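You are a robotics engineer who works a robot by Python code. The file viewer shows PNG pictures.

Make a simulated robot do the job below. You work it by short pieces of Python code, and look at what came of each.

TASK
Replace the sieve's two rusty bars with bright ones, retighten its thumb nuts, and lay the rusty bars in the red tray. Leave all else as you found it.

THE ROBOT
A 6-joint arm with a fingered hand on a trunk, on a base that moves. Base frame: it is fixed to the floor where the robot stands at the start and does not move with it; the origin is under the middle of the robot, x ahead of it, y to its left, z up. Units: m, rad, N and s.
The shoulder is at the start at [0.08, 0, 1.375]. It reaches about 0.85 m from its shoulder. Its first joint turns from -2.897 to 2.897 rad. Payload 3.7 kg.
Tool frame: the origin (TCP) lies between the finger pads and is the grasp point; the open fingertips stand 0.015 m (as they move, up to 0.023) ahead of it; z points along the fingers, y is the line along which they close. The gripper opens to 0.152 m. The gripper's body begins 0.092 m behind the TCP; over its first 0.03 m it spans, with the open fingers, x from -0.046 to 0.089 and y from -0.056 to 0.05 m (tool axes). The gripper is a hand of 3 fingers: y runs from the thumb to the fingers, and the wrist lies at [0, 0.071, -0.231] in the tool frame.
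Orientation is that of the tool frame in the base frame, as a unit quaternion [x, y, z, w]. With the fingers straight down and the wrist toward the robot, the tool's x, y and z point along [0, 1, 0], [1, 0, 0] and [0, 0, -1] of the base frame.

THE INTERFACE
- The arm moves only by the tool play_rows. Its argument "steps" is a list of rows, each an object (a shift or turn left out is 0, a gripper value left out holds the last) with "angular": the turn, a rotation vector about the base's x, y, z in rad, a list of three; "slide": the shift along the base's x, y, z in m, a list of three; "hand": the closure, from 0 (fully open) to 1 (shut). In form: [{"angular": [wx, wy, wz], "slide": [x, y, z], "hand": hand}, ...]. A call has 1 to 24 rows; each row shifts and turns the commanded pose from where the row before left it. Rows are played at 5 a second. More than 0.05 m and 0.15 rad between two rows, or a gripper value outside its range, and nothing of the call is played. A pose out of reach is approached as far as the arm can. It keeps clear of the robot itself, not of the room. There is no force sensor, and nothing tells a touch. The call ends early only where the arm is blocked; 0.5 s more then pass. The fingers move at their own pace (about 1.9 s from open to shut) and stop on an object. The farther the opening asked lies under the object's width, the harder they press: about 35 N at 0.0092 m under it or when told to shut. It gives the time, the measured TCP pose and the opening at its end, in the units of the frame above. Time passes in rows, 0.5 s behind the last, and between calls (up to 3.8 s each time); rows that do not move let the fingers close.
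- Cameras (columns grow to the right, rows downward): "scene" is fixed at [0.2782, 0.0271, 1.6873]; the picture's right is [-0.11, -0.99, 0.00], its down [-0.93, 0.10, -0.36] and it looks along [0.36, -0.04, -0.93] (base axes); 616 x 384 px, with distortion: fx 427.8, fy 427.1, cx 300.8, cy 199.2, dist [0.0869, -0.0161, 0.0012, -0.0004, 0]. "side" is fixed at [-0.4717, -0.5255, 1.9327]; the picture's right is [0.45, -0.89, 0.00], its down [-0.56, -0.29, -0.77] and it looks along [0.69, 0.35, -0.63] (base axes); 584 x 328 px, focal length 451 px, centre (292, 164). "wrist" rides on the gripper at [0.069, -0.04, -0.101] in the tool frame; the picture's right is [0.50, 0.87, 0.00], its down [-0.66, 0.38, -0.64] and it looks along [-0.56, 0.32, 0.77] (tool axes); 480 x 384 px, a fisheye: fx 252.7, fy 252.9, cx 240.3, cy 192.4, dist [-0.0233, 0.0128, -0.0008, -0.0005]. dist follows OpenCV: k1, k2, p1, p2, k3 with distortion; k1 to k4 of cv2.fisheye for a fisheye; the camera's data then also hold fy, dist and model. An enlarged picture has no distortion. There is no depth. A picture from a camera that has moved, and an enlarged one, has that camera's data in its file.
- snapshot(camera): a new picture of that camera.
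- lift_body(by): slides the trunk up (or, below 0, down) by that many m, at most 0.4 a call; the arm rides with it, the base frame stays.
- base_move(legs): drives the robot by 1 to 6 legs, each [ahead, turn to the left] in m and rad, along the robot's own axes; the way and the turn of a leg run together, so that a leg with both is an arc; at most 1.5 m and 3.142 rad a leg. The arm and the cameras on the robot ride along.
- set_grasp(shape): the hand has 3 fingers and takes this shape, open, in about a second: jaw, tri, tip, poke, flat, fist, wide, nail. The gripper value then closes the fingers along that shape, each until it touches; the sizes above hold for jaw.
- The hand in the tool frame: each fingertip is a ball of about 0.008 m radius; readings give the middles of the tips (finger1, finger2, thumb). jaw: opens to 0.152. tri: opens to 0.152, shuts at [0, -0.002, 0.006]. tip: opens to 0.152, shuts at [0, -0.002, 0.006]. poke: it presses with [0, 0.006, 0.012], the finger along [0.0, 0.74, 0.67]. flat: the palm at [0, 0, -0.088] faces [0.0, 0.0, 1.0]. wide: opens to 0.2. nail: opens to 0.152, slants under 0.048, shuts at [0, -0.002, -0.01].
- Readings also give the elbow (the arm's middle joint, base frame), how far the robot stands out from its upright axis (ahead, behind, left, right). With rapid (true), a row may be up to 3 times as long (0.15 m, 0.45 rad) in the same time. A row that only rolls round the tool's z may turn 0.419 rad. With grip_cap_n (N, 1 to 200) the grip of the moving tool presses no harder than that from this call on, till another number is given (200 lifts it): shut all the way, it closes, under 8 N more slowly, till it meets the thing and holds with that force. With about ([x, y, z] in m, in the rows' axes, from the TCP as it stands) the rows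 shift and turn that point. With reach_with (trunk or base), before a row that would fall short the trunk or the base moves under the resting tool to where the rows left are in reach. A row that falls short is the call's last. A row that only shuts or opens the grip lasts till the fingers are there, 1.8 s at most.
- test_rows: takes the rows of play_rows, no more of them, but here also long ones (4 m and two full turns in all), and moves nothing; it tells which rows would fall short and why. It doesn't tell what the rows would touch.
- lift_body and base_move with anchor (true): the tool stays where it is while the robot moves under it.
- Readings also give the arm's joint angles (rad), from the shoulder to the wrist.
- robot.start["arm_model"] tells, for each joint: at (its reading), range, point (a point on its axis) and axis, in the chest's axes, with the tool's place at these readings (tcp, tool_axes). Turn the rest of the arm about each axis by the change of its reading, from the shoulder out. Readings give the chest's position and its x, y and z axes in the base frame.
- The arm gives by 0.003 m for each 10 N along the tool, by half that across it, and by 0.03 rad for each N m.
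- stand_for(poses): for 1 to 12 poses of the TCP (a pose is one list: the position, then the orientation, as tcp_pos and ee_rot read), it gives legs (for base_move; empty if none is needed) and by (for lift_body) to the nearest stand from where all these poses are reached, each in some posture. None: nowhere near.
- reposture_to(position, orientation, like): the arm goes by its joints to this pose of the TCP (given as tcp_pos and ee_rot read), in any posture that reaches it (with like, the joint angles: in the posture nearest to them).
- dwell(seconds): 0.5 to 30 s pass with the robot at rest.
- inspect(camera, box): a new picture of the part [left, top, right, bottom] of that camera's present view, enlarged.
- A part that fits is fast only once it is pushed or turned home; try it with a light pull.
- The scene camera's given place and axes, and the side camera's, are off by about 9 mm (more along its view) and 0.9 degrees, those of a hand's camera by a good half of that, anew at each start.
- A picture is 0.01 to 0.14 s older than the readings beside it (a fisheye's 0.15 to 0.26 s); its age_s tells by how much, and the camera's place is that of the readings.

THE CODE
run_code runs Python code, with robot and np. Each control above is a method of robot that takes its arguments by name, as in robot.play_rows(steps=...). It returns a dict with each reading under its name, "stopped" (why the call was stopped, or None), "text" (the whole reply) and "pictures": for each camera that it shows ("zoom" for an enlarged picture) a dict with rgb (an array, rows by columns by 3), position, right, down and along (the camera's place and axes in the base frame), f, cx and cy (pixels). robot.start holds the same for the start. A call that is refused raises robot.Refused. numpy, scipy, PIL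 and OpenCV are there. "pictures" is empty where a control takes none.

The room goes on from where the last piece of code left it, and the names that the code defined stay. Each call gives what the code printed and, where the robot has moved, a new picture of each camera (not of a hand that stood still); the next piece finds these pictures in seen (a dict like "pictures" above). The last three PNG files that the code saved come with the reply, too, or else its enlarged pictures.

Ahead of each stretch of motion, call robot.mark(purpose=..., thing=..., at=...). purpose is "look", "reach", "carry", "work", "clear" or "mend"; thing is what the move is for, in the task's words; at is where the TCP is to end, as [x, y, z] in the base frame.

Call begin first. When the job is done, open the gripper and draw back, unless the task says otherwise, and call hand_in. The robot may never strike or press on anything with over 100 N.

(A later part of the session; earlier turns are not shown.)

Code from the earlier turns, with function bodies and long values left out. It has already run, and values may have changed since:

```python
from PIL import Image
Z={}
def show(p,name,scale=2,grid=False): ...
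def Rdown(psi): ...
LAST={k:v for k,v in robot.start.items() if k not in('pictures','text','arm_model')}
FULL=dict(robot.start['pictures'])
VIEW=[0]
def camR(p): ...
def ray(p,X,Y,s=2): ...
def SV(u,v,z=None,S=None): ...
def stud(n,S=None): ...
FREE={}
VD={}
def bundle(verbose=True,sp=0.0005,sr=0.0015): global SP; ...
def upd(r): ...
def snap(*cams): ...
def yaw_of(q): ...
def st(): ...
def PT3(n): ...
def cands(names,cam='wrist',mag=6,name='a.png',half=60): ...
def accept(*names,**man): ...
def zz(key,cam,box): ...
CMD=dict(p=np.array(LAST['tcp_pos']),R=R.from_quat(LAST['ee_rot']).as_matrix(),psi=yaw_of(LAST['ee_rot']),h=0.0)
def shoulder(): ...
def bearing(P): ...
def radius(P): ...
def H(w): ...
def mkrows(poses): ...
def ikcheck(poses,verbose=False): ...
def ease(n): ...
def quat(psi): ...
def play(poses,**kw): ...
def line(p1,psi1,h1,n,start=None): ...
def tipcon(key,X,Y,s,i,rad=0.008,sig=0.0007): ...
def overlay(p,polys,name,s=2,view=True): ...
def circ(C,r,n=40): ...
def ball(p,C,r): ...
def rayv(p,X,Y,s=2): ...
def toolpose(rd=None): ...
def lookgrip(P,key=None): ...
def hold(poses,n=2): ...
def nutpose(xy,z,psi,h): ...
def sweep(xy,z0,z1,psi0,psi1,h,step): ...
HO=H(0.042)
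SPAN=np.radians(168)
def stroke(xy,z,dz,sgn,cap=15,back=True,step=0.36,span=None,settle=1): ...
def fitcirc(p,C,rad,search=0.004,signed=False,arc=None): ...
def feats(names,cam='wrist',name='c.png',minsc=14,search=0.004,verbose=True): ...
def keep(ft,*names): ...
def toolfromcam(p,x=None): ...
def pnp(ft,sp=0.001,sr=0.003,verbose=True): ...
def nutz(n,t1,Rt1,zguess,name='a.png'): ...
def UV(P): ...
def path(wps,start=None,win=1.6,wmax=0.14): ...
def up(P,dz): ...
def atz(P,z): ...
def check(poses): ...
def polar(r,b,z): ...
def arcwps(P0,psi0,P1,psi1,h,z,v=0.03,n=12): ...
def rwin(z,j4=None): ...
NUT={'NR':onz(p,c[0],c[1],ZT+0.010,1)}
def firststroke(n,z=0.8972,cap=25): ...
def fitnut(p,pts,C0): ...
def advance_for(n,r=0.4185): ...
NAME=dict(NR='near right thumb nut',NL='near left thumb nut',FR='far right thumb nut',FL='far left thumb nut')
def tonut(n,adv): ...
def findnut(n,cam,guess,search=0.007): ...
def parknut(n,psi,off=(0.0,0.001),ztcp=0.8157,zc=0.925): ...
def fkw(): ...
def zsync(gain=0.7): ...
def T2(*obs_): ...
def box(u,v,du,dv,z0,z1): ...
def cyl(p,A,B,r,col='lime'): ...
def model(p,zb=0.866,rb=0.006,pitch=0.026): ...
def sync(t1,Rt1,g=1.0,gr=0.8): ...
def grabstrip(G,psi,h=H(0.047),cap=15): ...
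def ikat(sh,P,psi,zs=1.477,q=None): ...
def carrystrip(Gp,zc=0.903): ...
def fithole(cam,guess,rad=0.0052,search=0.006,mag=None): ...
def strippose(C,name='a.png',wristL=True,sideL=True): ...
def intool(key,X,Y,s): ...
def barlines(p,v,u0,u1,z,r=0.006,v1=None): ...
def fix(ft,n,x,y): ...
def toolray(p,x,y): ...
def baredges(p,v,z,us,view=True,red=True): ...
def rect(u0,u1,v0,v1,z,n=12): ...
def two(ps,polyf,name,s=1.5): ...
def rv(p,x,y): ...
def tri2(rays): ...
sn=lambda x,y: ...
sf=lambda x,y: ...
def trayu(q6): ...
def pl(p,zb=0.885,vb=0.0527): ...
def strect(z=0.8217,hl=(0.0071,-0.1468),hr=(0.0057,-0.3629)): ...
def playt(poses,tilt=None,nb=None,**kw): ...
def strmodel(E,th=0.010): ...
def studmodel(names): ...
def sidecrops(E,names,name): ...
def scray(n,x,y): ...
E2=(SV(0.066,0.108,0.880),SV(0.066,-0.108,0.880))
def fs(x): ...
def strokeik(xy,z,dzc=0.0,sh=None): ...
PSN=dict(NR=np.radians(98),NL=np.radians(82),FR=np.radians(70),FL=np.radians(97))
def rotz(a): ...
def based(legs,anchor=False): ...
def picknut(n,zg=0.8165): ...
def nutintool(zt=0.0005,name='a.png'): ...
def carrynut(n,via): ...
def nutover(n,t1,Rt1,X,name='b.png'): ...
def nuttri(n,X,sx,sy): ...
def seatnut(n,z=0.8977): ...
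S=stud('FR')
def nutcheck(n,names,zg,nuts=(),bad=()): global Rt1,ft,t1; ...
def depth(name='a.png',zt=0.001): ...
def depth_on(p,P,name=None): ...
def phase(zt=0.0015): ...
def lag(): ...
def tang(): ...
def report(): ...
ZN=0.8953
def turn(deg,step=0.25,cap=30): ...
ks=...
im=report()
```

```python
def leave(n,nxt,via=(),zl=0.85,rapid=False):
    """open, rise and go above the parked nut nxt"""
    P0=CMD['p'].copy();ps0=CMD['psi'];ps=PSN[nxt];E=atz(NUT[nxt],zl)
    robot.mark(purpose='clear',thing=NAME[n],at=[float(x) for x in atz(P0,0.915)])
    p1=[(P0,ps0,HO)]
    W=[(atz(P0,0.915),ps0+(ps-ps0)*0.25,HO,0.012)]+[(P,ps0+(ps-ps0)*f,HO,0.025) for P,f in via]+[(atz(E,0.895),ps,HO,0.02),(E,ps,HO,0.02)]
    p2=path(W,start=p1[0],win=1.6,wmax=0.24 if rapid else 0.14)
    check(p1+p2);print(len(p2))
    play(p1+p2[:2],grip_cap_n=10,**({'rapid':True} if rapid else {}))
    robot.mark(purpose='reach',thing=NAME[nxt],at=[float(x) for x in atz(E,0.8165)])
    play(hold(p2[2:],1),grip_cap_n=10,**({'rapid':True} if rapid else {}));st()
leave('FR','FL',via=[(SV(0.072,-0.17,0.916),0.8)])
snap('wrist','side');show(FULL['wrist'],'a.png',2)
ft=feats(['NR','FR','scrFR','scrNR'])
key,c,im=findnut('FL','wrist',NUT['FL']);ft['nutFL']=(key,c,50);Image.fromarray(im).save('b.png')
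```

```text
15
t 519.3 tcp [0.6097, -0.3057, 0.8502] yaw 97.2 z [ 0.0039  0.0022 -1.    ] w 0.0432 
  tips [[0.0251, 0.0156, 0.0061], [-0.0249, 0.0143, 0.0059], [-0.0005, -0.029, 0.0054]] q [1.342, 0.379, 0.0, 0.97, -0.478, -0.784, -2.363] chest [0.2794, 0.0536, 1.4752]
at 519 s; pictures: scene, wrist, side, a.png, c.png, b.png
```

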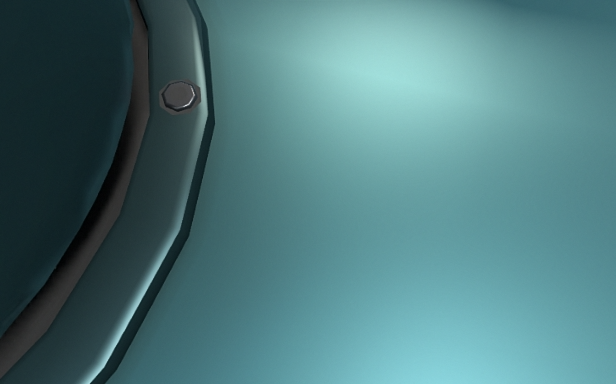

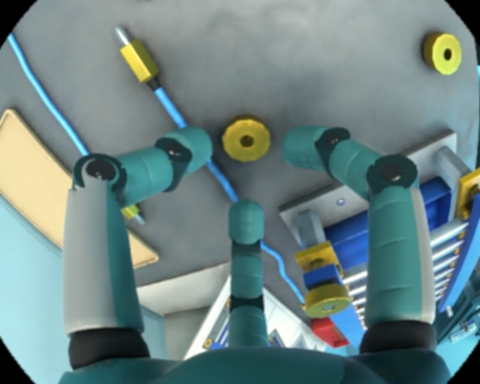

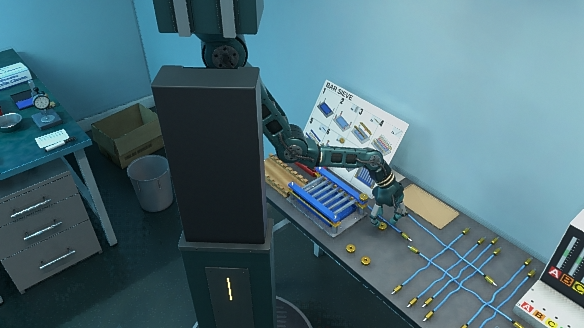

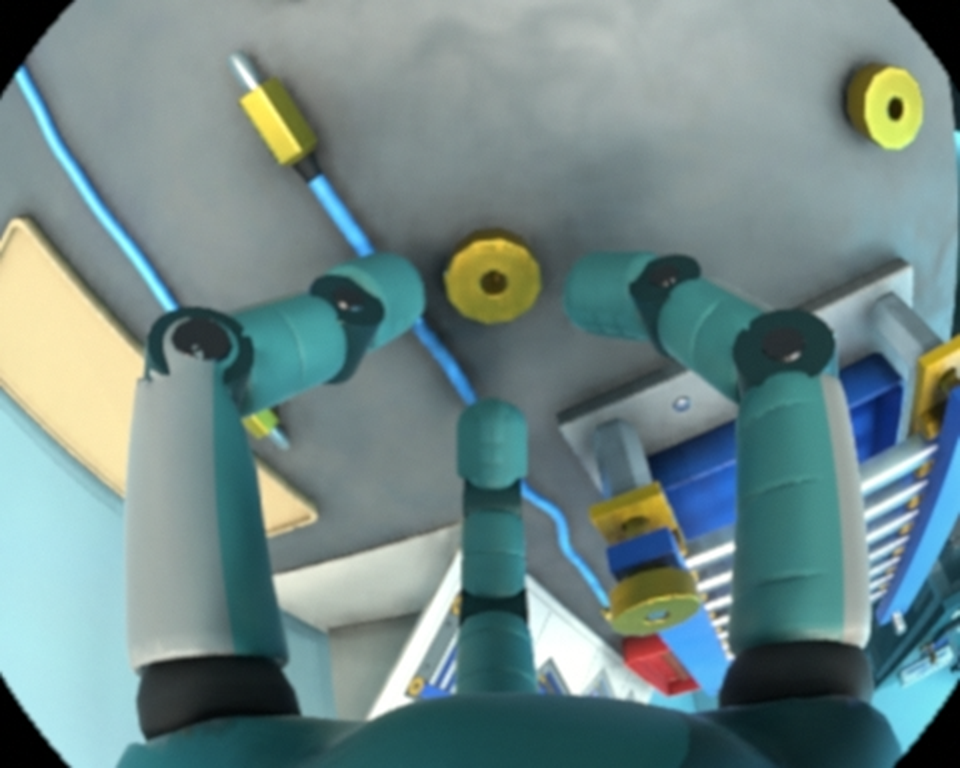

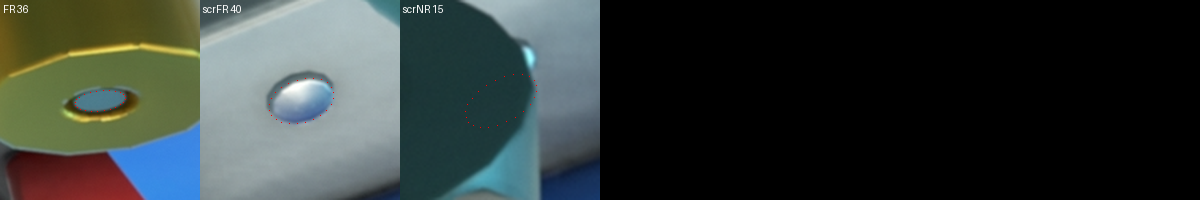

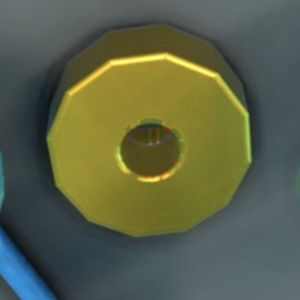

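```python
ft.pop('scrNR',None)
key,c,im=findnut('NR','wrist',NUT['NR']);ft['nutNR']=(key,c,50)
t1,Rt1=pnp(ft,0.002,0.004)
p=zz('cb','wrist',[150,80,290,220]);show(p,'a.png',2)
o,d=rv(Z[ft['nutFL'][0]],*ft['nutFL'][1]);Cn=o+d*(0.8153-o[2])/d[2];print('nut',Cn,NUT['FL'])
F=FULL['wrist'];cab=[]
for x,y in ((320,185),(370,250),(420,322),(446,360),(472,402),(530,490)):
    o,d=ray(dict(F,cam='wrist'),x/2,y/2,1);cab.append(o+d*(0.8045-o[2])/d[2]);print(UV(cab[-1])-UV(Cn))
cab=np.array(cab);cs=np.concatenate([a+(b-a)*np.linspace(0,1,20)[:,None] for a,b in zip(cab[:-1],cab[1:])])
for rho in (0.029,0.0265):
  for dpsi in (-6,0,6):
    print(rho,dpsi,[round(float(np.min(np.linalg.norm(cs[:,:2]-(Cn[:2]+rho*np.array([np.cos(a),np.sin(a)])),axis=1)))*1000,1) for a in PSN['FL']+np.radians(dpsi+np.array([180,-60]))])
```

```text
pnp tcp [ 0.6114 -0.3031  0.8506] cam-only [ 0.6114 -0.3027  0.8504] cmd [ 0.6095 -0.3042  0.85  ] z [ 0.0024 -0.0006 -1.    ] yaw 97.11 ['FR', 'scrFR', 'nutFL', 'nutNR']
nut [ 0.6095 -0.3042  0.8153] [ 0.6095 -0.3042  0.8153]
[ 0.0305 -0.0471 -0.0108]
[ 0.0306 -0.024  -0.0108]
[ 0.0323  0.006  -0.0108]
[ 0.0335  0.0245 -0.0108]
[ 0.0359  0.0472 -0.0108]
[ 0.041   0.1081 -0.0108]
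0.029 -6 [19.0, 16.2]
0.029 0 [16.3, 18.8]
0.029 6 [13.7, 21.6]
0.0265 -6 [20.0, 17.5]
0.0265 0 [17.6, 19.9]
0.0265 6 [15.3, 22.5]
at 519 s; pictures: a.png
```

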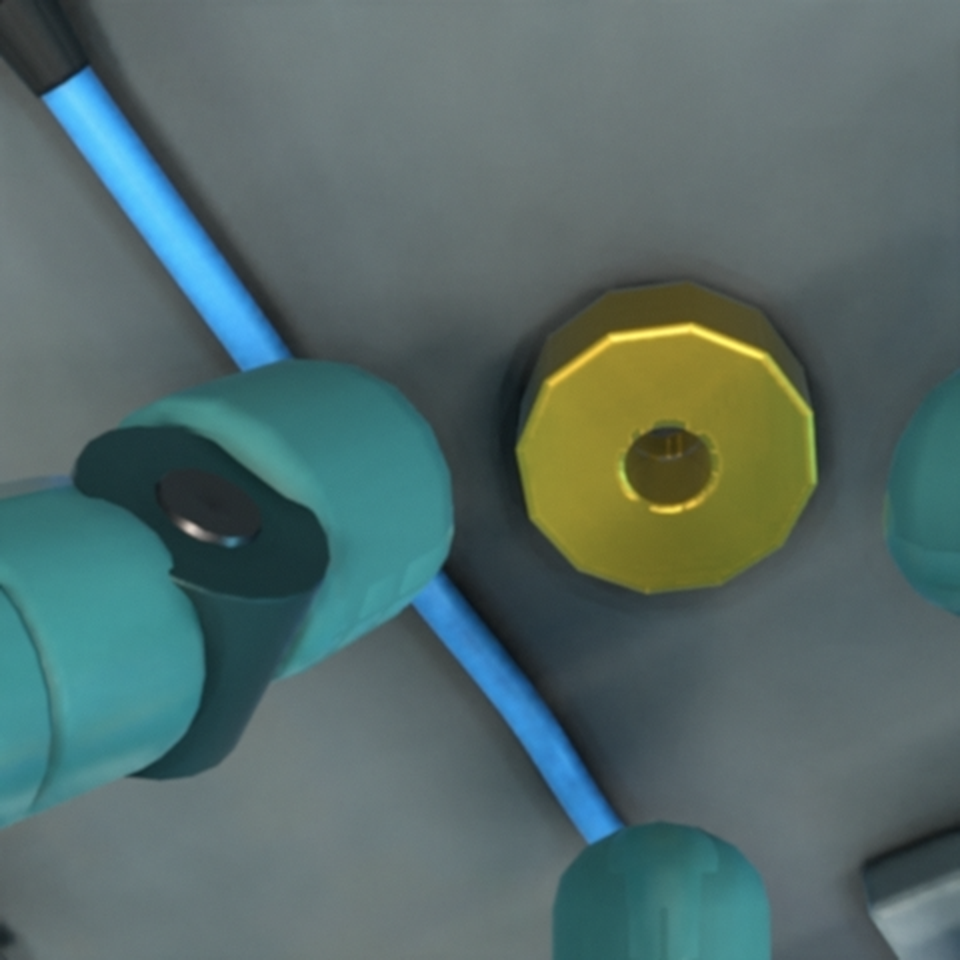

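```python
sync(t1,Rt1,1.0,0.5)
G=picknut('FL')
snap('wrist');X0=nutintool(0.0,None)
def backfor(n,r=0.4185):
    h=np.array(LAST['chest axes'][0])[:2];d=stud(n)[:2]-shoulder()[:2];al=d@h;pe=abs(np.cross(h,d));s=np.sqrt(r*r-pe*pe)-al
    d2=d+s*h;return s,np.arctan2(d2[1],d2[0])
def carrynut(n,via,psE,zE=0.9175):
    S=stud(n);E=nutpose(S,zE,psE,1.0)[0];P0=CMD['p'].copy();ps0=CMD['psi']
    robot.mark(purpose='carry',thing=NAME[n],at=[float(x) for x in atz(E,0.898)])
    W=[(up(P0,0.012),ps0,1.0,0.007)]+[(P,ps0+(psE-ps0)*f,1.0,v) for P,f,v in via]+[(E,psE,1.0,0.022)]
    poses=path(W,win=1.8);print(len(poses));check(poses);play(poses,grip_cap_n=10)
s_,b_=backfor('FL');print(s_,np.degrees(b_))
carrynut('FL',[(SV(0.074,-0.19,0.895),0.1,0.02),(SV(0.072,-0.15,0.923),0.25,0.02),(SV(0.066,0.04,0.923),0.9,0.028)],b_+SPAN)
based([[-float(s_),0.0]],anchor=True);st()
S=stud('FL');print('r',radius(S),'rel',np.degrees(CMD['psi']-bearing(S)))
snap('wrist','side');show(FULL['wrist'],'b.png',2)
X1=nutintool(0.0)
ft=feats(['NL','NR','FR','scrFL','scrNL','rack1','rack2','rack3','rack4'])
```

```text
sync rot mrad [-0.6361 -2.3991  1.9289]
t 522.2 tcp [0.606, -0.3045, 0.8163] yaw 97.1 z [ 0.0019  0.0021 -1.    ] w 0.0236 
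  tips [[0.0168, 0.0096, 0.0054], [-0.0181, 0.0093, 0.0058], [-0.0009, -0.0204, 0.0062]] q [1.349, 0.445, 0.0, 0.716, -0.588, -0.616, -2.222] chest [0.2797, 0.0536, 1.4752]
nut in tool mm [-1.37   -0.3086  0.    ] score 44
0.047865285021925774 -12.239023082190906
20
14 [ 0.6837 -0.1059  0.923 ] 145 [ 0.9374  0.0426  0.      1.7294 -0.0708 -1.0769 -3.0335] 0.0 BAD
15 [ 0.6928 -0.0827  0.9225] 150 [ 0.8746  0.0334  0.      1.7382 -0.0626 -1.0758 -3.0461] 0.0 BAD
16 [ 0.7012 -0.0624  0.9211] 152 [ 0.8133  0.0309  0.      1.7358 -0.0767 -1.0722 -3.0245] 0.0 BAD
Traceback (most recent call last):
  File "code166", line 13, in <module>
    carrynut('FL',[(SV(0.074,-0.19,0.895),0.1,0.02),(SV(0.072,-0.15,0.923),0.25,0.02),(SV(0.066,0.04,0.923),0.9,0.028)],b_+SPAN)
    ~~~~~~~~^^^^^^^^^^^^^^^^^^^^^^^^^^^^^^^^^^^^^^^^^^^^^^^^^^^^^^^^^^^^^^^^^^^^^^^^^^^^^^^^^^^^^^^^^^^^^^^^^^^^^^^^^^^^^^^^^^^^
  File "code166", line 11, in carrynut
    poses=path(W,win=1.8);print(len(poses));check(poses);play(poses,grip_cap_n=10)
                                            ~~~~~^^^^^^^
  File "code37", line 19, in check
    bad=ikcheck(poses); assert bad==0,'ik'
                               ^^^^^^
AssertionError: ik
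at 522 s; pictures: scene, wrist, side, 990_zoom.png
```

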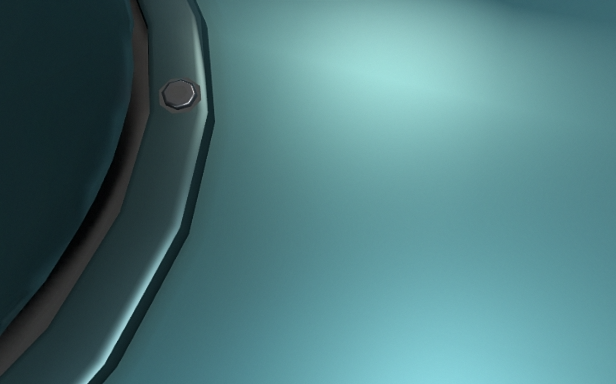

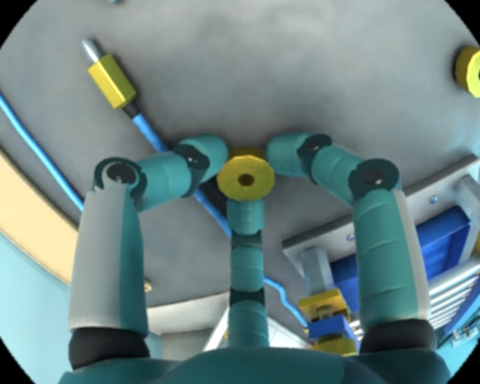

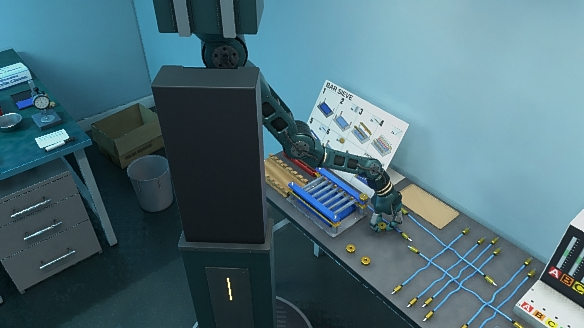

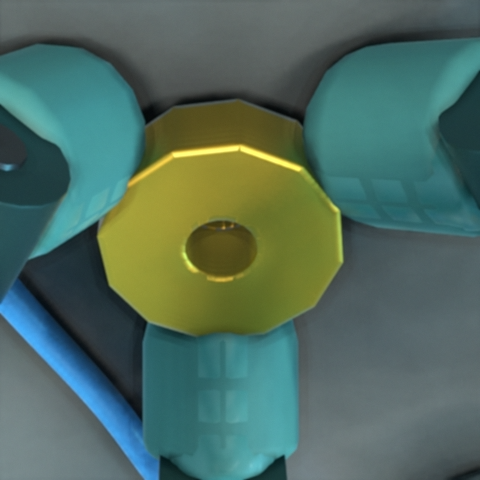

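```python
carrynut('FL',[(SV(0.074,-0.19,0.895),0.05,0.02),(SV(0.072,-0.15,0.923),0.15,0.02),(SV(0.066,0.04,0.923),0.76,0.028)],b_+SPAN-np.radians(4))
based([[-float(s_),0.0]],anchor=True);st()
S=stud('FL');print('r',radius(S),'rel',np.degrees(CMD['psi']-bearing(S)))
snap('wrist','side');show(FULL['wrist'],'b.png',2)
X1=nutintool(0.0)
ft=feats(['NL','NR','FR','scrFL','scrNL','rack1','rack2','rack3','rack4'])
```

```text
20
base [0.2802 0.0521 0.431 ] -> [0.2353 0.0358 0.43  ]
t 528.9 tcp [0.7181, -0.0225, 0.9188] yaw 151.8 z [ 0.0007  0.0027 -1.    ] w 0.0234 
  tips [[0.0168, 0.0096, 0.0054], [-0.0176, 0.0102, 0.0051], [-0.0009, -0.0204, 0.0062]] q [0.592, 0.147, 0.0, 1.576, -0.237, -1.065, -2.766] chest [0.2386, 0.0347, 1.4762]
r 0.416310376176179 rel 164.20282466465721
nut in tool mm [-1.4665 -0.061   0.    ] score 48
at 529 s; pictures: scene, wrist, side, b.png, a.png, c.png
```

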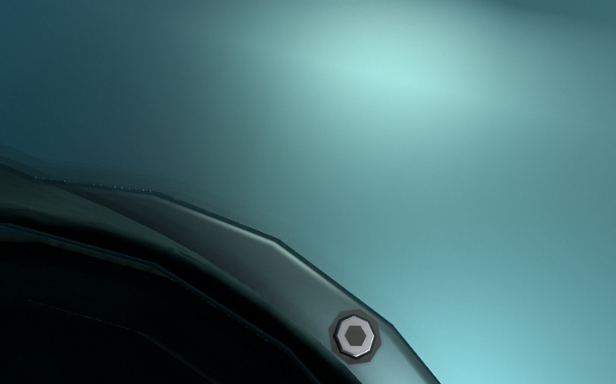

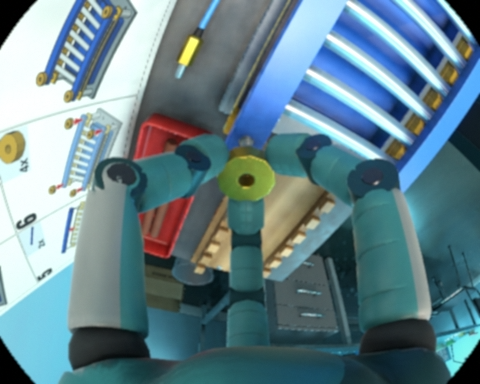

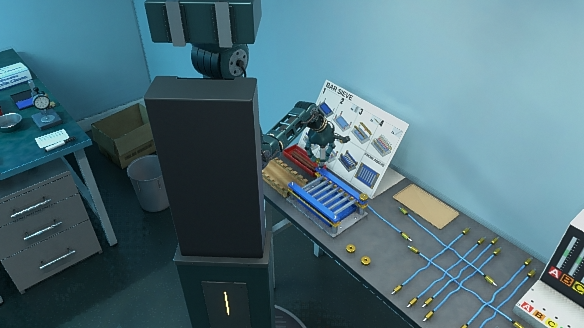

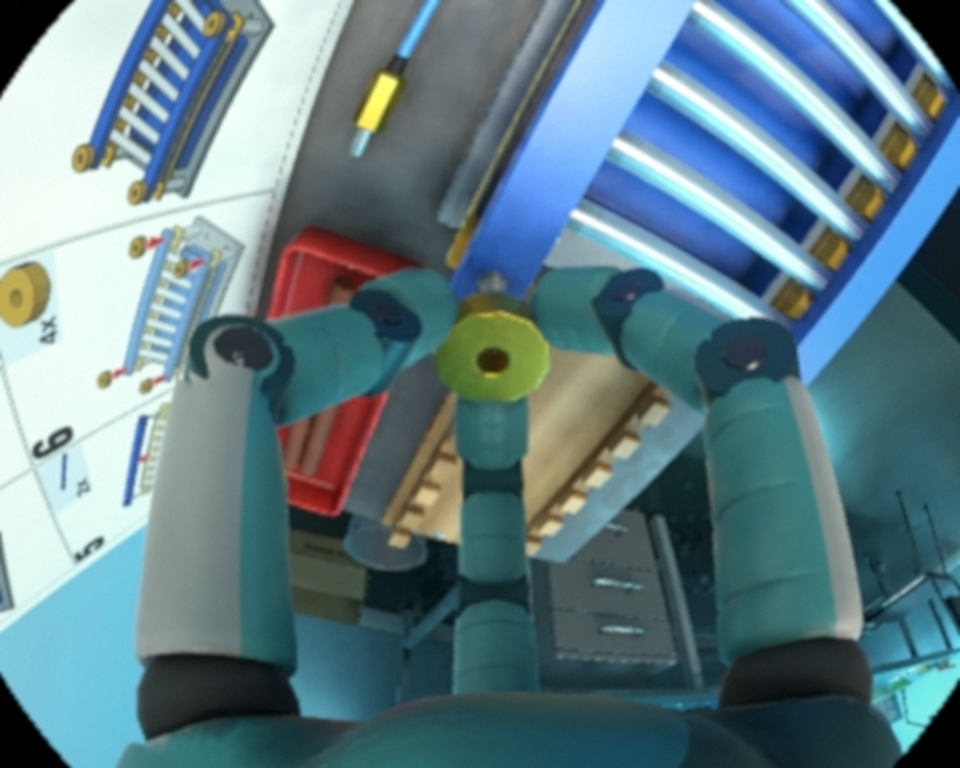

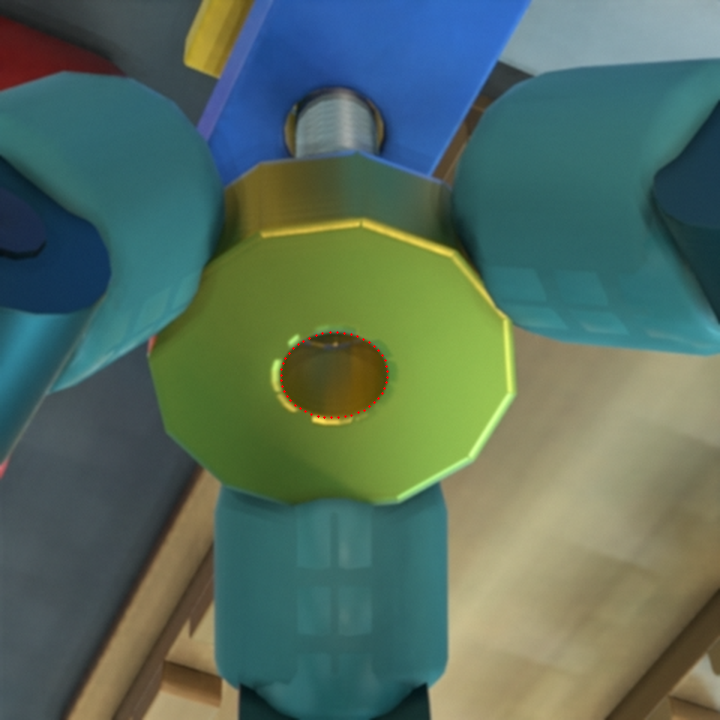

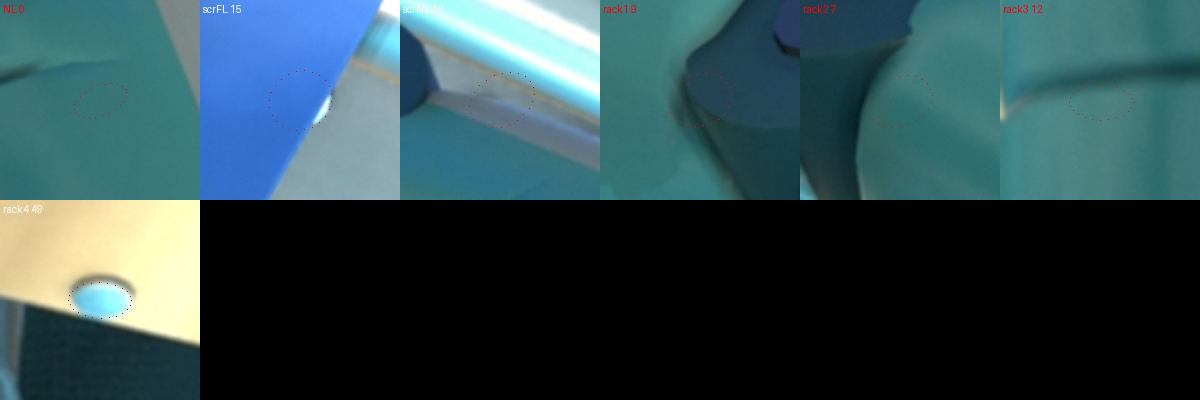

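```python
ft={'rack4':ft['rack4']}
FREE['holeFL']=atz(S,0.8803)
key=f'wg{VIEW[0]}';Z['hFL']=Z[key]
c,sc,E,k=fitcirc(Z['hFL'],FREE['holeFL'],0.005,0.004);print(c*1.5,sc)
ft['holeFL']=('hFL',np.array([335,133])/1.5,50)
t1,Rt1=pnp(ft,0.002,0.003)
C=nutover('FL',t1,Rt1,X1)
```

```text
[335.6548 132.5482] 26.37794303894043
pnp tcp [ 0.718  -0.022   0.9186] cam-only [ 0.7176 -0.0207  0.918 ] cmd [ 0.7183 -0.022   0.9175] z [ 0.0003  0.0044 -1.    ] yaw 151.93 ['rack4', 'holeFL']
nut top - stud top mm [ 0.8615  0.9699 25.2828] uv 0.42344641258946086 1.2262019352049187
at 529 s; pictures: t.png, b.png
```

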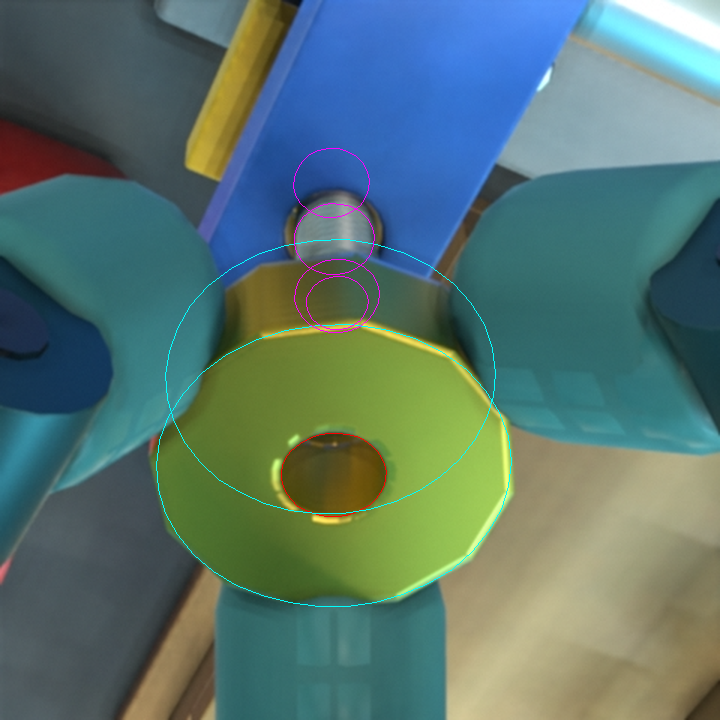

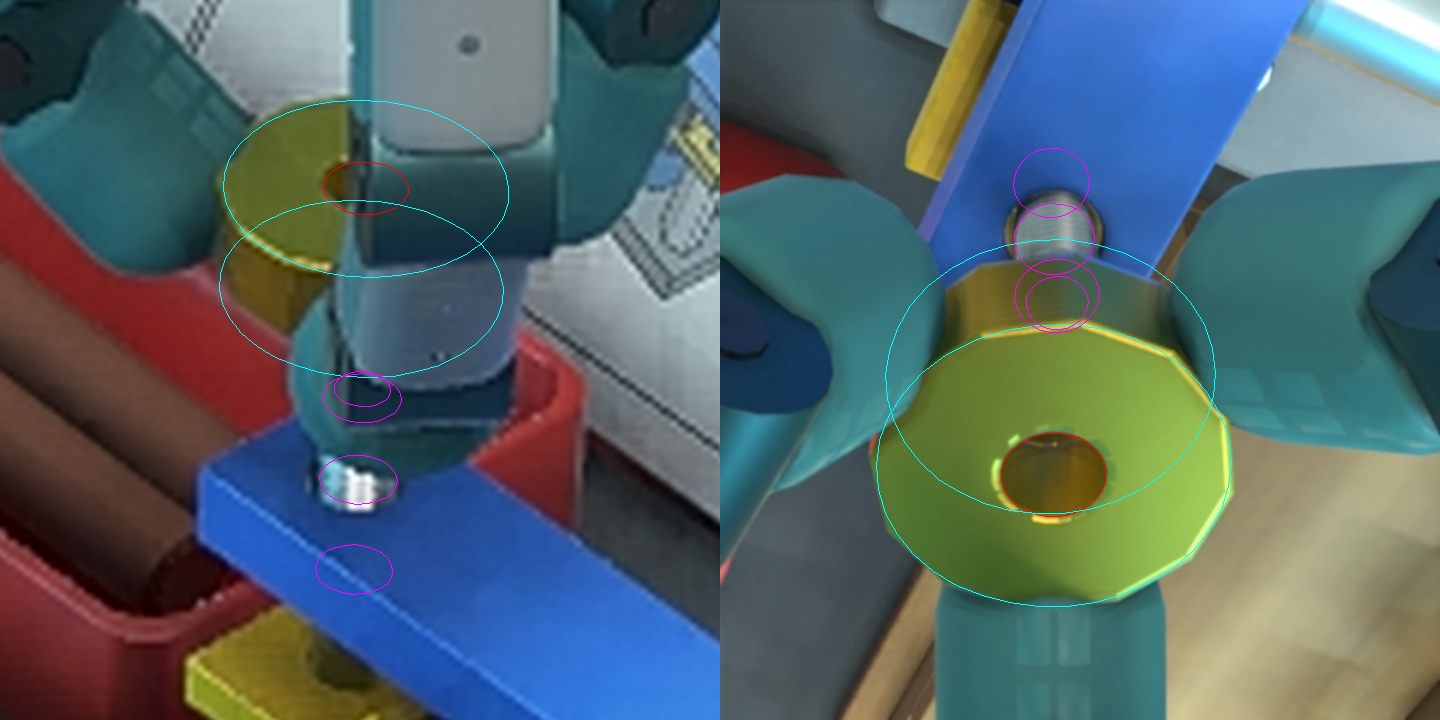

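```python
C=nuttri('FL',X1,362,184)
off=C-S
# the commanded pose that puts the nut on the stud's axis
tgt=CMD['p']-np.r_[off[:2],0]*0.9
ps=bearing(S)+SPAN
CMD['p']=CMD['p']+np.r_[(nutpose(S,0,CMD['psi'],1)[0]-tgt)[:2],0]
zrest=CMD['p'][2]-(off[2]-0.0055);print('rest z',zrest)
def seatnut(n,z,ps):
    S=stud(n);G=nutpose(S,z,ps,1.0)[0]
    poses=path([(atz(G,z+0.0125),ps,1.0,0.005),(G,ps,1.0,0.004)],win=1.2)
    check(poses);play(hold(poses,1),grip_cap_n=10);st()
seatnut('FL',zrest-0.0007,ps)
snap('wrist');d0,i0=depth('a.png',0.0)
```

```text
nut-stud uv mm [ 0.3671  1.5139 25.3862] gap 0.59 in tool [-1.7479  0.0229 -0.1021]
rest z 0.8976137866347661
t 530.8 tcp [0.7171, -0.0228, 0.899] yaw 155.3 z [ 0.0006  0.0028 -1.    ] w 0.024 
  tips [[0.0168, 0.0096, 0.0054], [-0.0176, 0.0102, 0.0051], [-0.0009, -0.0204, 0.0062]] q [0.607, 0.141, 0.0, 1.506, -0.192, -0.974, -2.838] chest [0.2378, 0.0343, 1.4763]
nut top above stud top mm 6.87 score 43
at 531 s; pictures: scene, wrist, side, a.png
```

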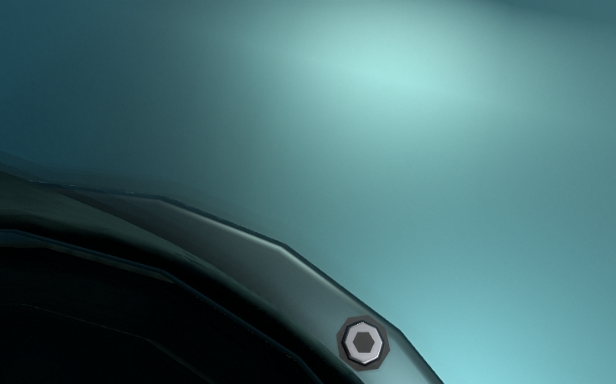

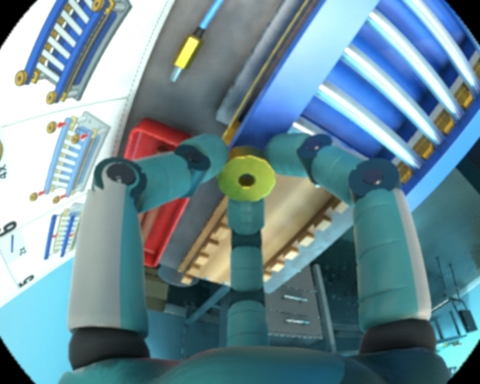

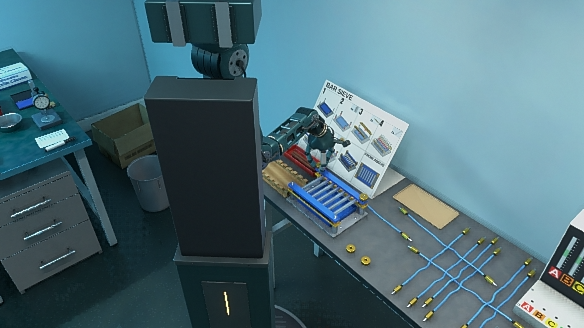

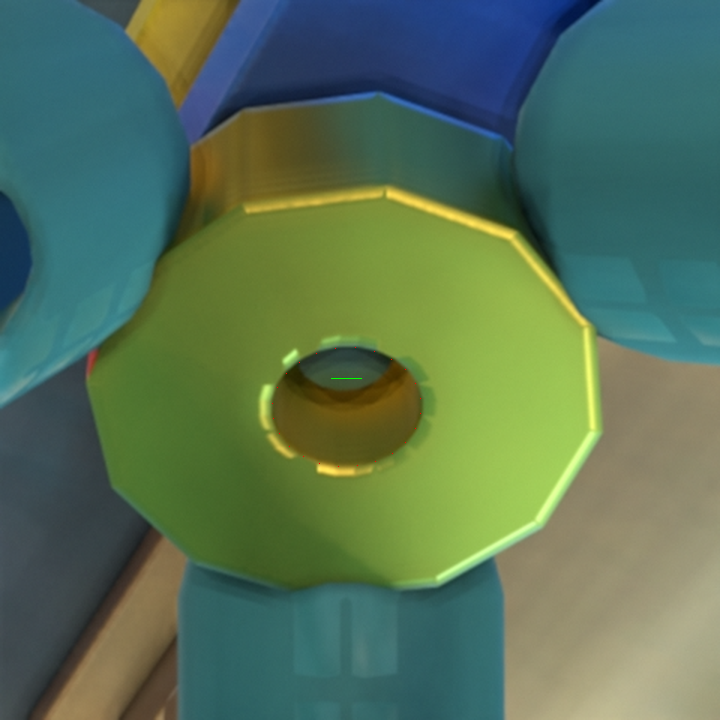

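```python
def firststroke(n,X,z):
    S=stud(n);ps0=CMD['psi'];ps1=bearing(S)-SPAN
    at=lambda ps,z_:atz(S-Rdown(ps)@np.array([X[0],X[1],0]),z_)
    CMD['p']=at(ps0,CMD['p'][2])
    robot.mark(purpose='work',thing=NAME[n],at=[float(x) for x in atz(S,0.8955)])
    N=int(np.ceil(abs(ps1-ps0)/0.36+1.2))
    poses=[(at(ps0+(ps1-ps0)*t,z-0.0013*t),ps0+(ps1-ps0)*t,1.0) for t in ease(N)]
    check(poses)
    try: play(hold(poses,1),grip_cap_n=10)
    except robot.Refused as e:
        print('refused',str(e)[:80]);play(hold(poses,1),grip_cap_n=10,rapid=True)
    st()
firststroke('FL',np.array([-0.0014,0.0]),CMD['p'][2])
snap('wrist');d1,i1=depth('a.png',0.0)
ft=feats(['NL','scrFL','scrNL','rack1','rack2','rack3','rack4'])
```

```text
t 535.1 tcp [0.717, -0.0237, 0.8969] yaw 179.8 z [ 0.0028  0.0028 -1.    ] w 0.0227 
  tips [[0.0168, 0.0096, 0.0054], [-0.0177, 0.0095, 0.006], [0.0005, -0.0189, 0.0054]] q [0.695, 0.145, 0.0, 1.497, 0.206, -0.969, 2.824] chest [0.2366, 0.0348, 1.4755]
nut top above stud top mm 5.01 score 36
at 535 s; pictures: scene, wrist, side, a.png, c.png
```

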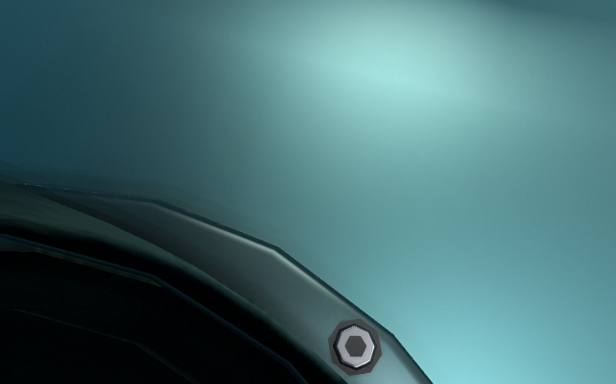

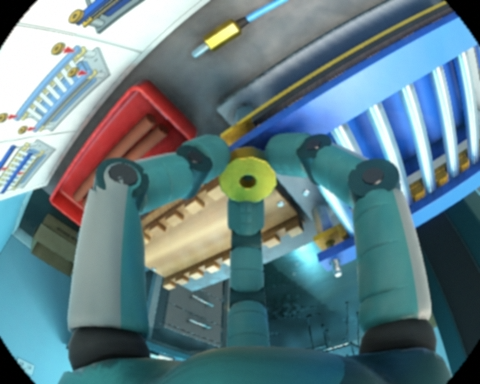

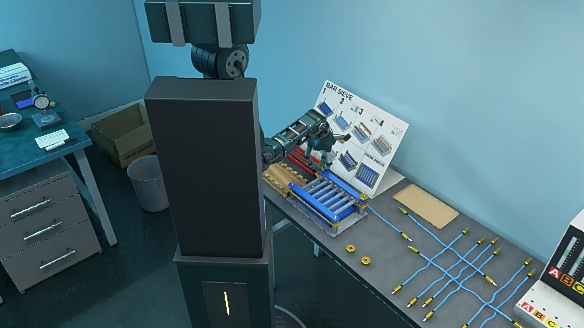

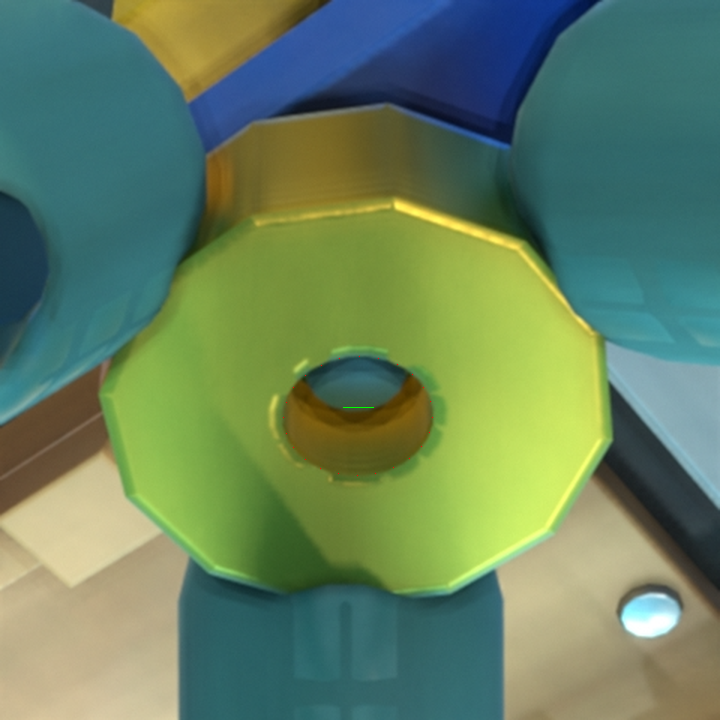

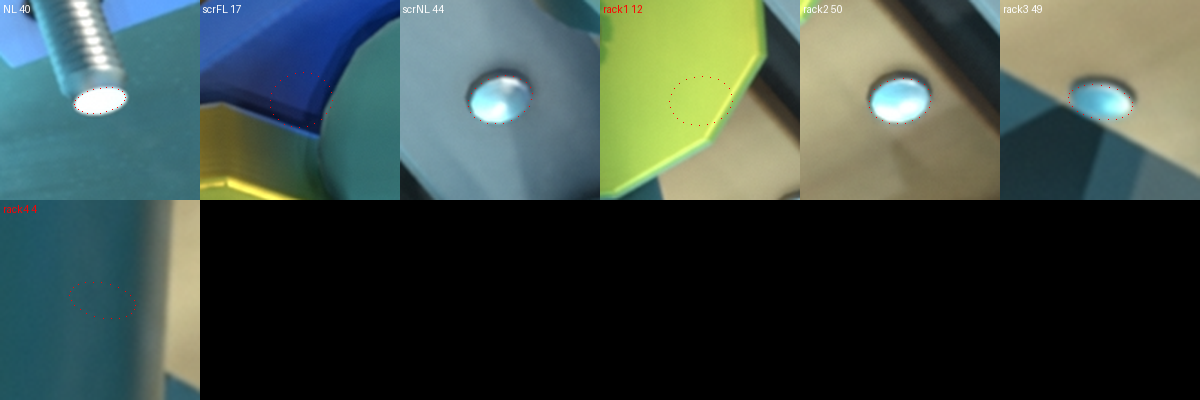

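```python
ft.pop('scrFL',None);t1,Rt1=pnp(ft,0.002,0.004)
dz=float(np.clip(t1[2]-CMD['p'][2],-0.001,0.001));print('dz',dz)
CMD['p']=CMD['p']+[0,0,dz*0.7]
ims=[]
for z,d in ((0.8980,-0.0012),(0.8969,-0.0010),(0.8959,-0.0004)):
    stroke(S[:2],z,d,-1,cap=12);snap('wrist');dd,im=depth(None,0.001);ims.append(im);print('lag',lag(),LAST['tcp_pos'],LAST['fingertips'])
Image.fromarray(np.hstack(ims)).resize((1620,540)).save('a.png')
snap('side');VD[('wrist',VIEW[0])]=np.zeros(6)
sidecrops(E2,['FL','FR'],'c.png')
```

```text
pnp tcp [ 0.7186 -0.0226  0.8971] cam-only [ 0.7179 -0.0222  0.8972] cmd [ 0.7179 -0.0232  0.8956] z [ 0.0038  0.003  -1.    ] yaw 179.74 ['NL', 'scrNL', 'rack2', 'rack3']
dz 0.001
nut top above stud top mm 3.61 score 30
lag -0.25 [0.7179, -0.0207, 0.8964] [[0.0181, 0.0091, 0.005], [-0.0172, 0.0094, 0.0058], [-0.0002, -0.0185, 0.0056]]
nut top above stud top mm 2.39 score 29
lag -0.59 [0.7185, -0.0214, 0.8944] [[0.0191, 0.0107, 0.0058], [-0.0172, 0.0097, 0.005], [0.0006, -0.0177, 0.0058]]
nut top above stud top mm 1.2 score 35
lag -0.15 [0.7168, -0.02, 0.8932] [[0.0202, 0.0115, 0.0031], [-0.016, 0.0089, 0.0048], [0.0, -0.0179, 0.006]]
at 566 s; pictures: scene, wrist, side, a.png, c.png
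```

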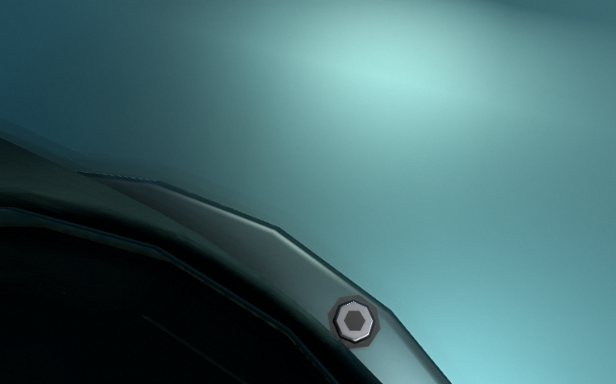

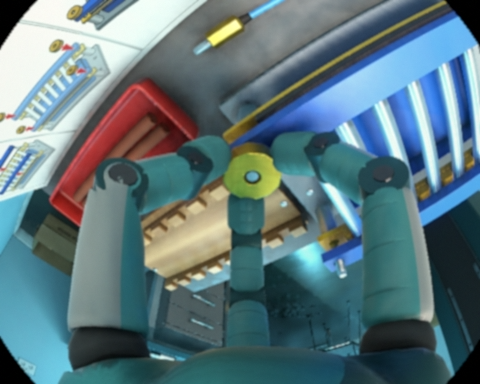

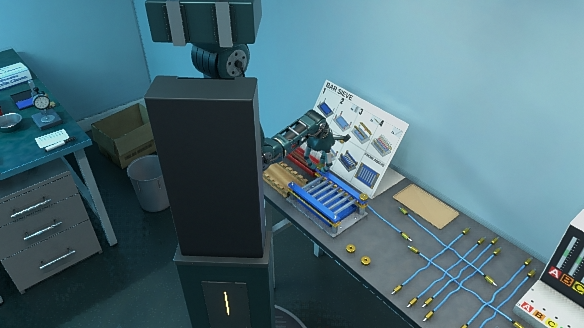

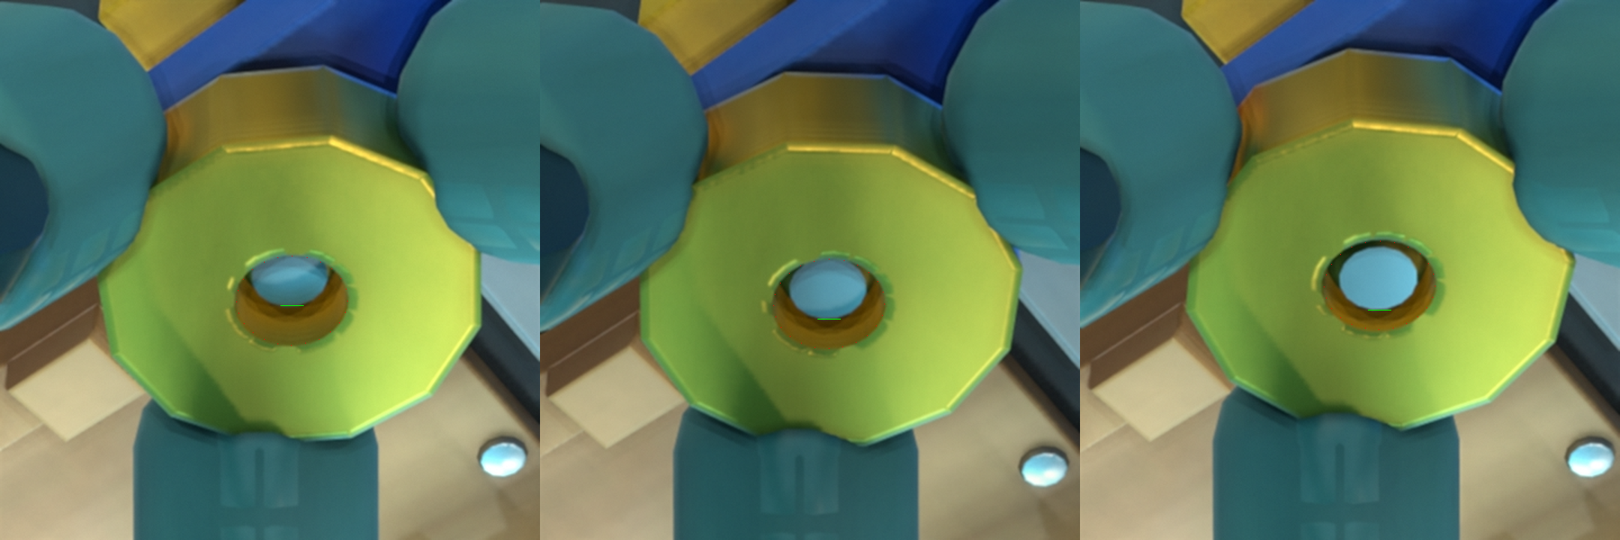

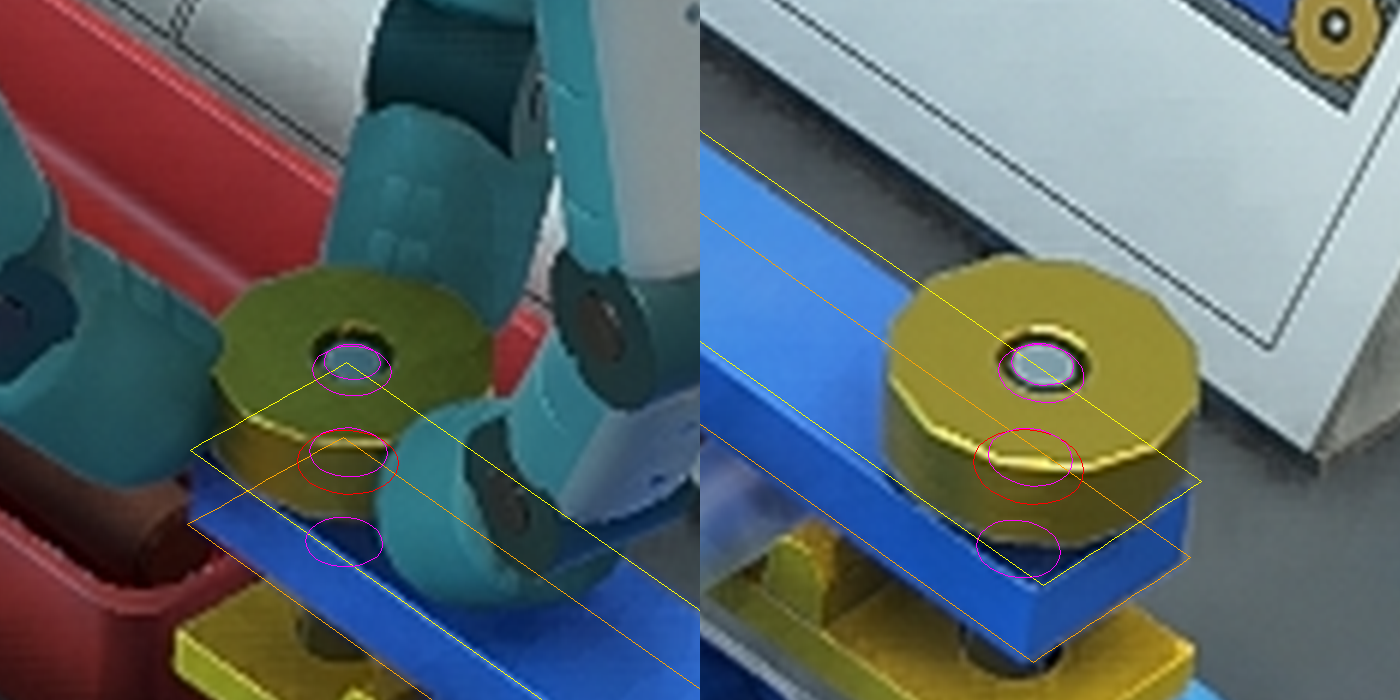

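```python
ZN=0.8963
def windback(rel=SPAN,cap=30):
    b=bearing(S);poses=[(CMD['p'].copy(),CMD['psi'],HO)]+sweep(S[:2],CMD['p'][2],ZN,CMD['psi'],b+rel,HO,0.405)+[nutpose(S[:2],ZN,b+rel,1.0)]
    play(poses,grip_cap_n=cap)
windback();ims=[report()]
turn(165,0.28);ims.append(report());st()
Image.fromarray(np.hstack(ims)).save('a.png')
```

```text
nut top above stud top mm 1.2 score 42
  rel 168 lag -0.21 tips turned [1.2 0.9 0. ] phase 26.0 w 0.0248
nut top above stud top mm 0.56 score 42
  rel 3 lag 0.13 tips turned [0.2 0.9 0. ] phase 27.5 w 0.0243
t 575.1 tcp [0.715, -0.0238, 0.8945] yaw -9.4 z [-0.0063 -0.008  -0.9999] w 0.0243 
  tips [[0.0163, 0.0095, 0.0052], [-0.016, 0.0089, 0.0048], [0.0, -0.0186, 0.0055]] q [0.635, 0.703, 0.0, 0.559, -0.038, -1.963, -0.042] chest [0.2391, 0.0346, 1.4752]
at 575 s; pictures: scene, wrist, side, a.png
```

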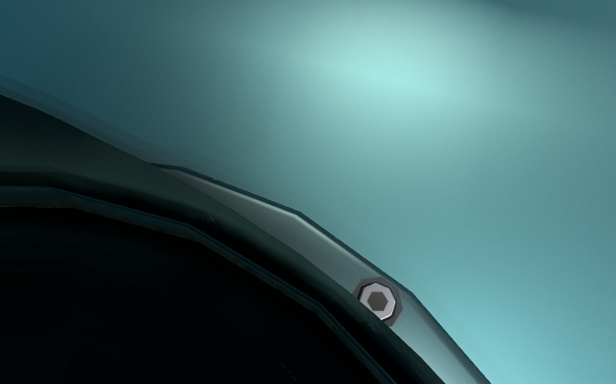

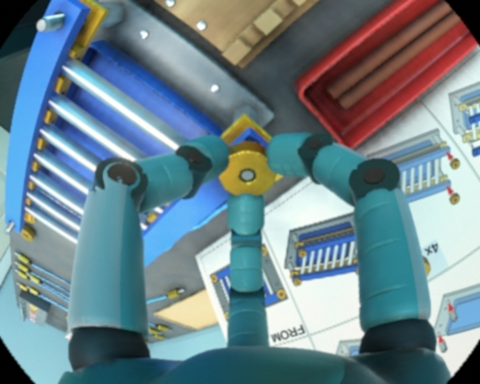

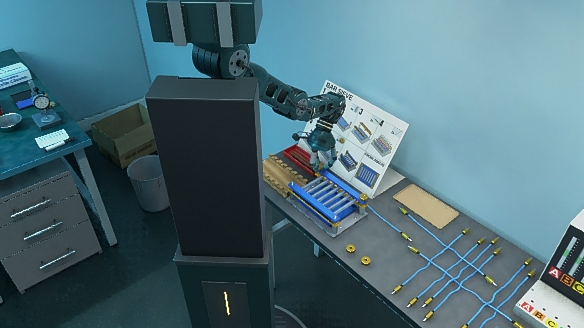

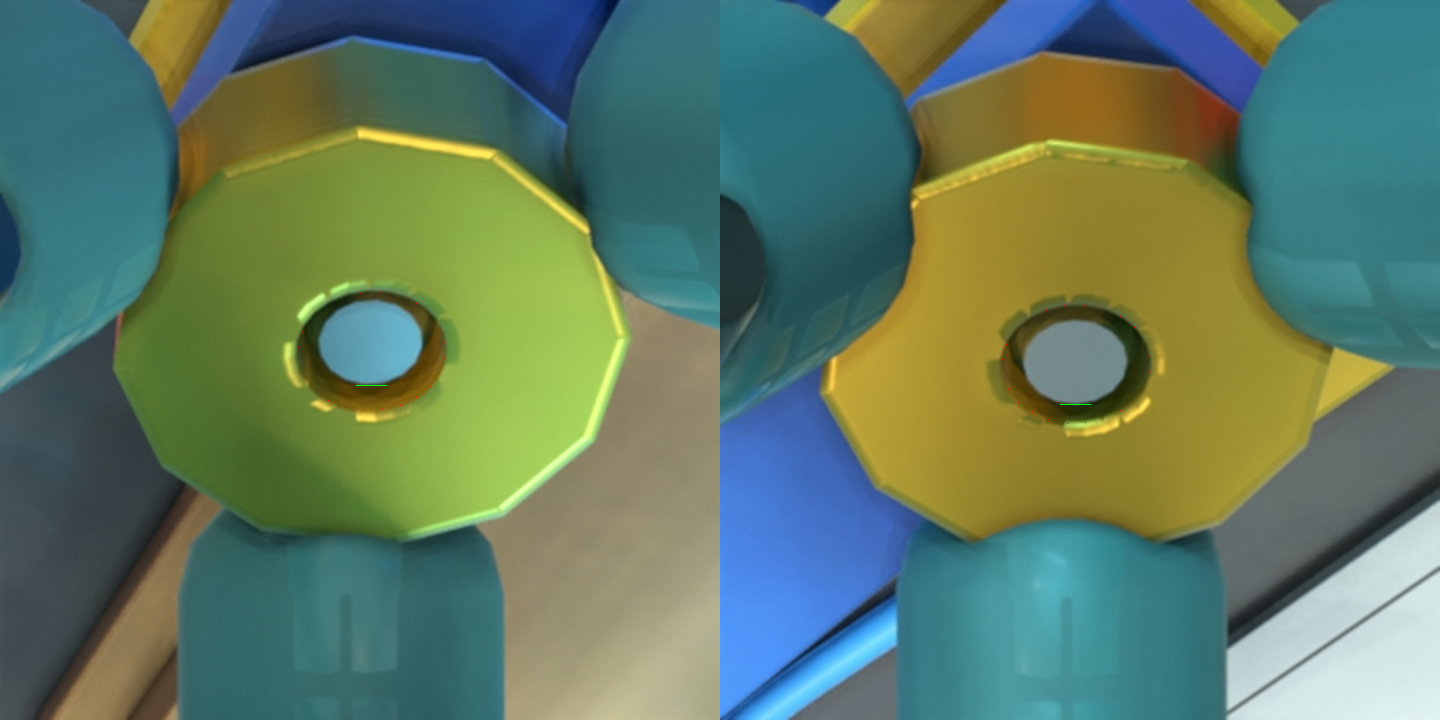

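```python
turn(50,0.2);im=report();Image.fromarray(im).save('a.png');st()
snap('side');VD[('wrist',VIEW[0])]=np.zeros(6)
sidecrops(E2,['FL','FR'],'c.png')
```

```text
nut top above stud top mm 0.57 score 40
  rel -47 lag 0.28 tips turned [-0.4  0.9  1.9] phase 9.0 w 0.0241
t 577.0 tcp [0.7118, -0.0207, 0.8948] yaw -59.3 z [-0.0091 -0.0046 -0.9999] w 0.0241 
  tips [[0.0195, 0.0111, 0.0067], [-0.016, 0.0089, 0.0048], [0.0005, -0.015, 0.0043]] q [0.752, 0.569, 0.0, 0.815, 0.456, -1.922, 0.754] chest [0.2364, 0.0348, 1.4762]
at 577 s; pictures: scene, wrist, side, a.png, c.png
```

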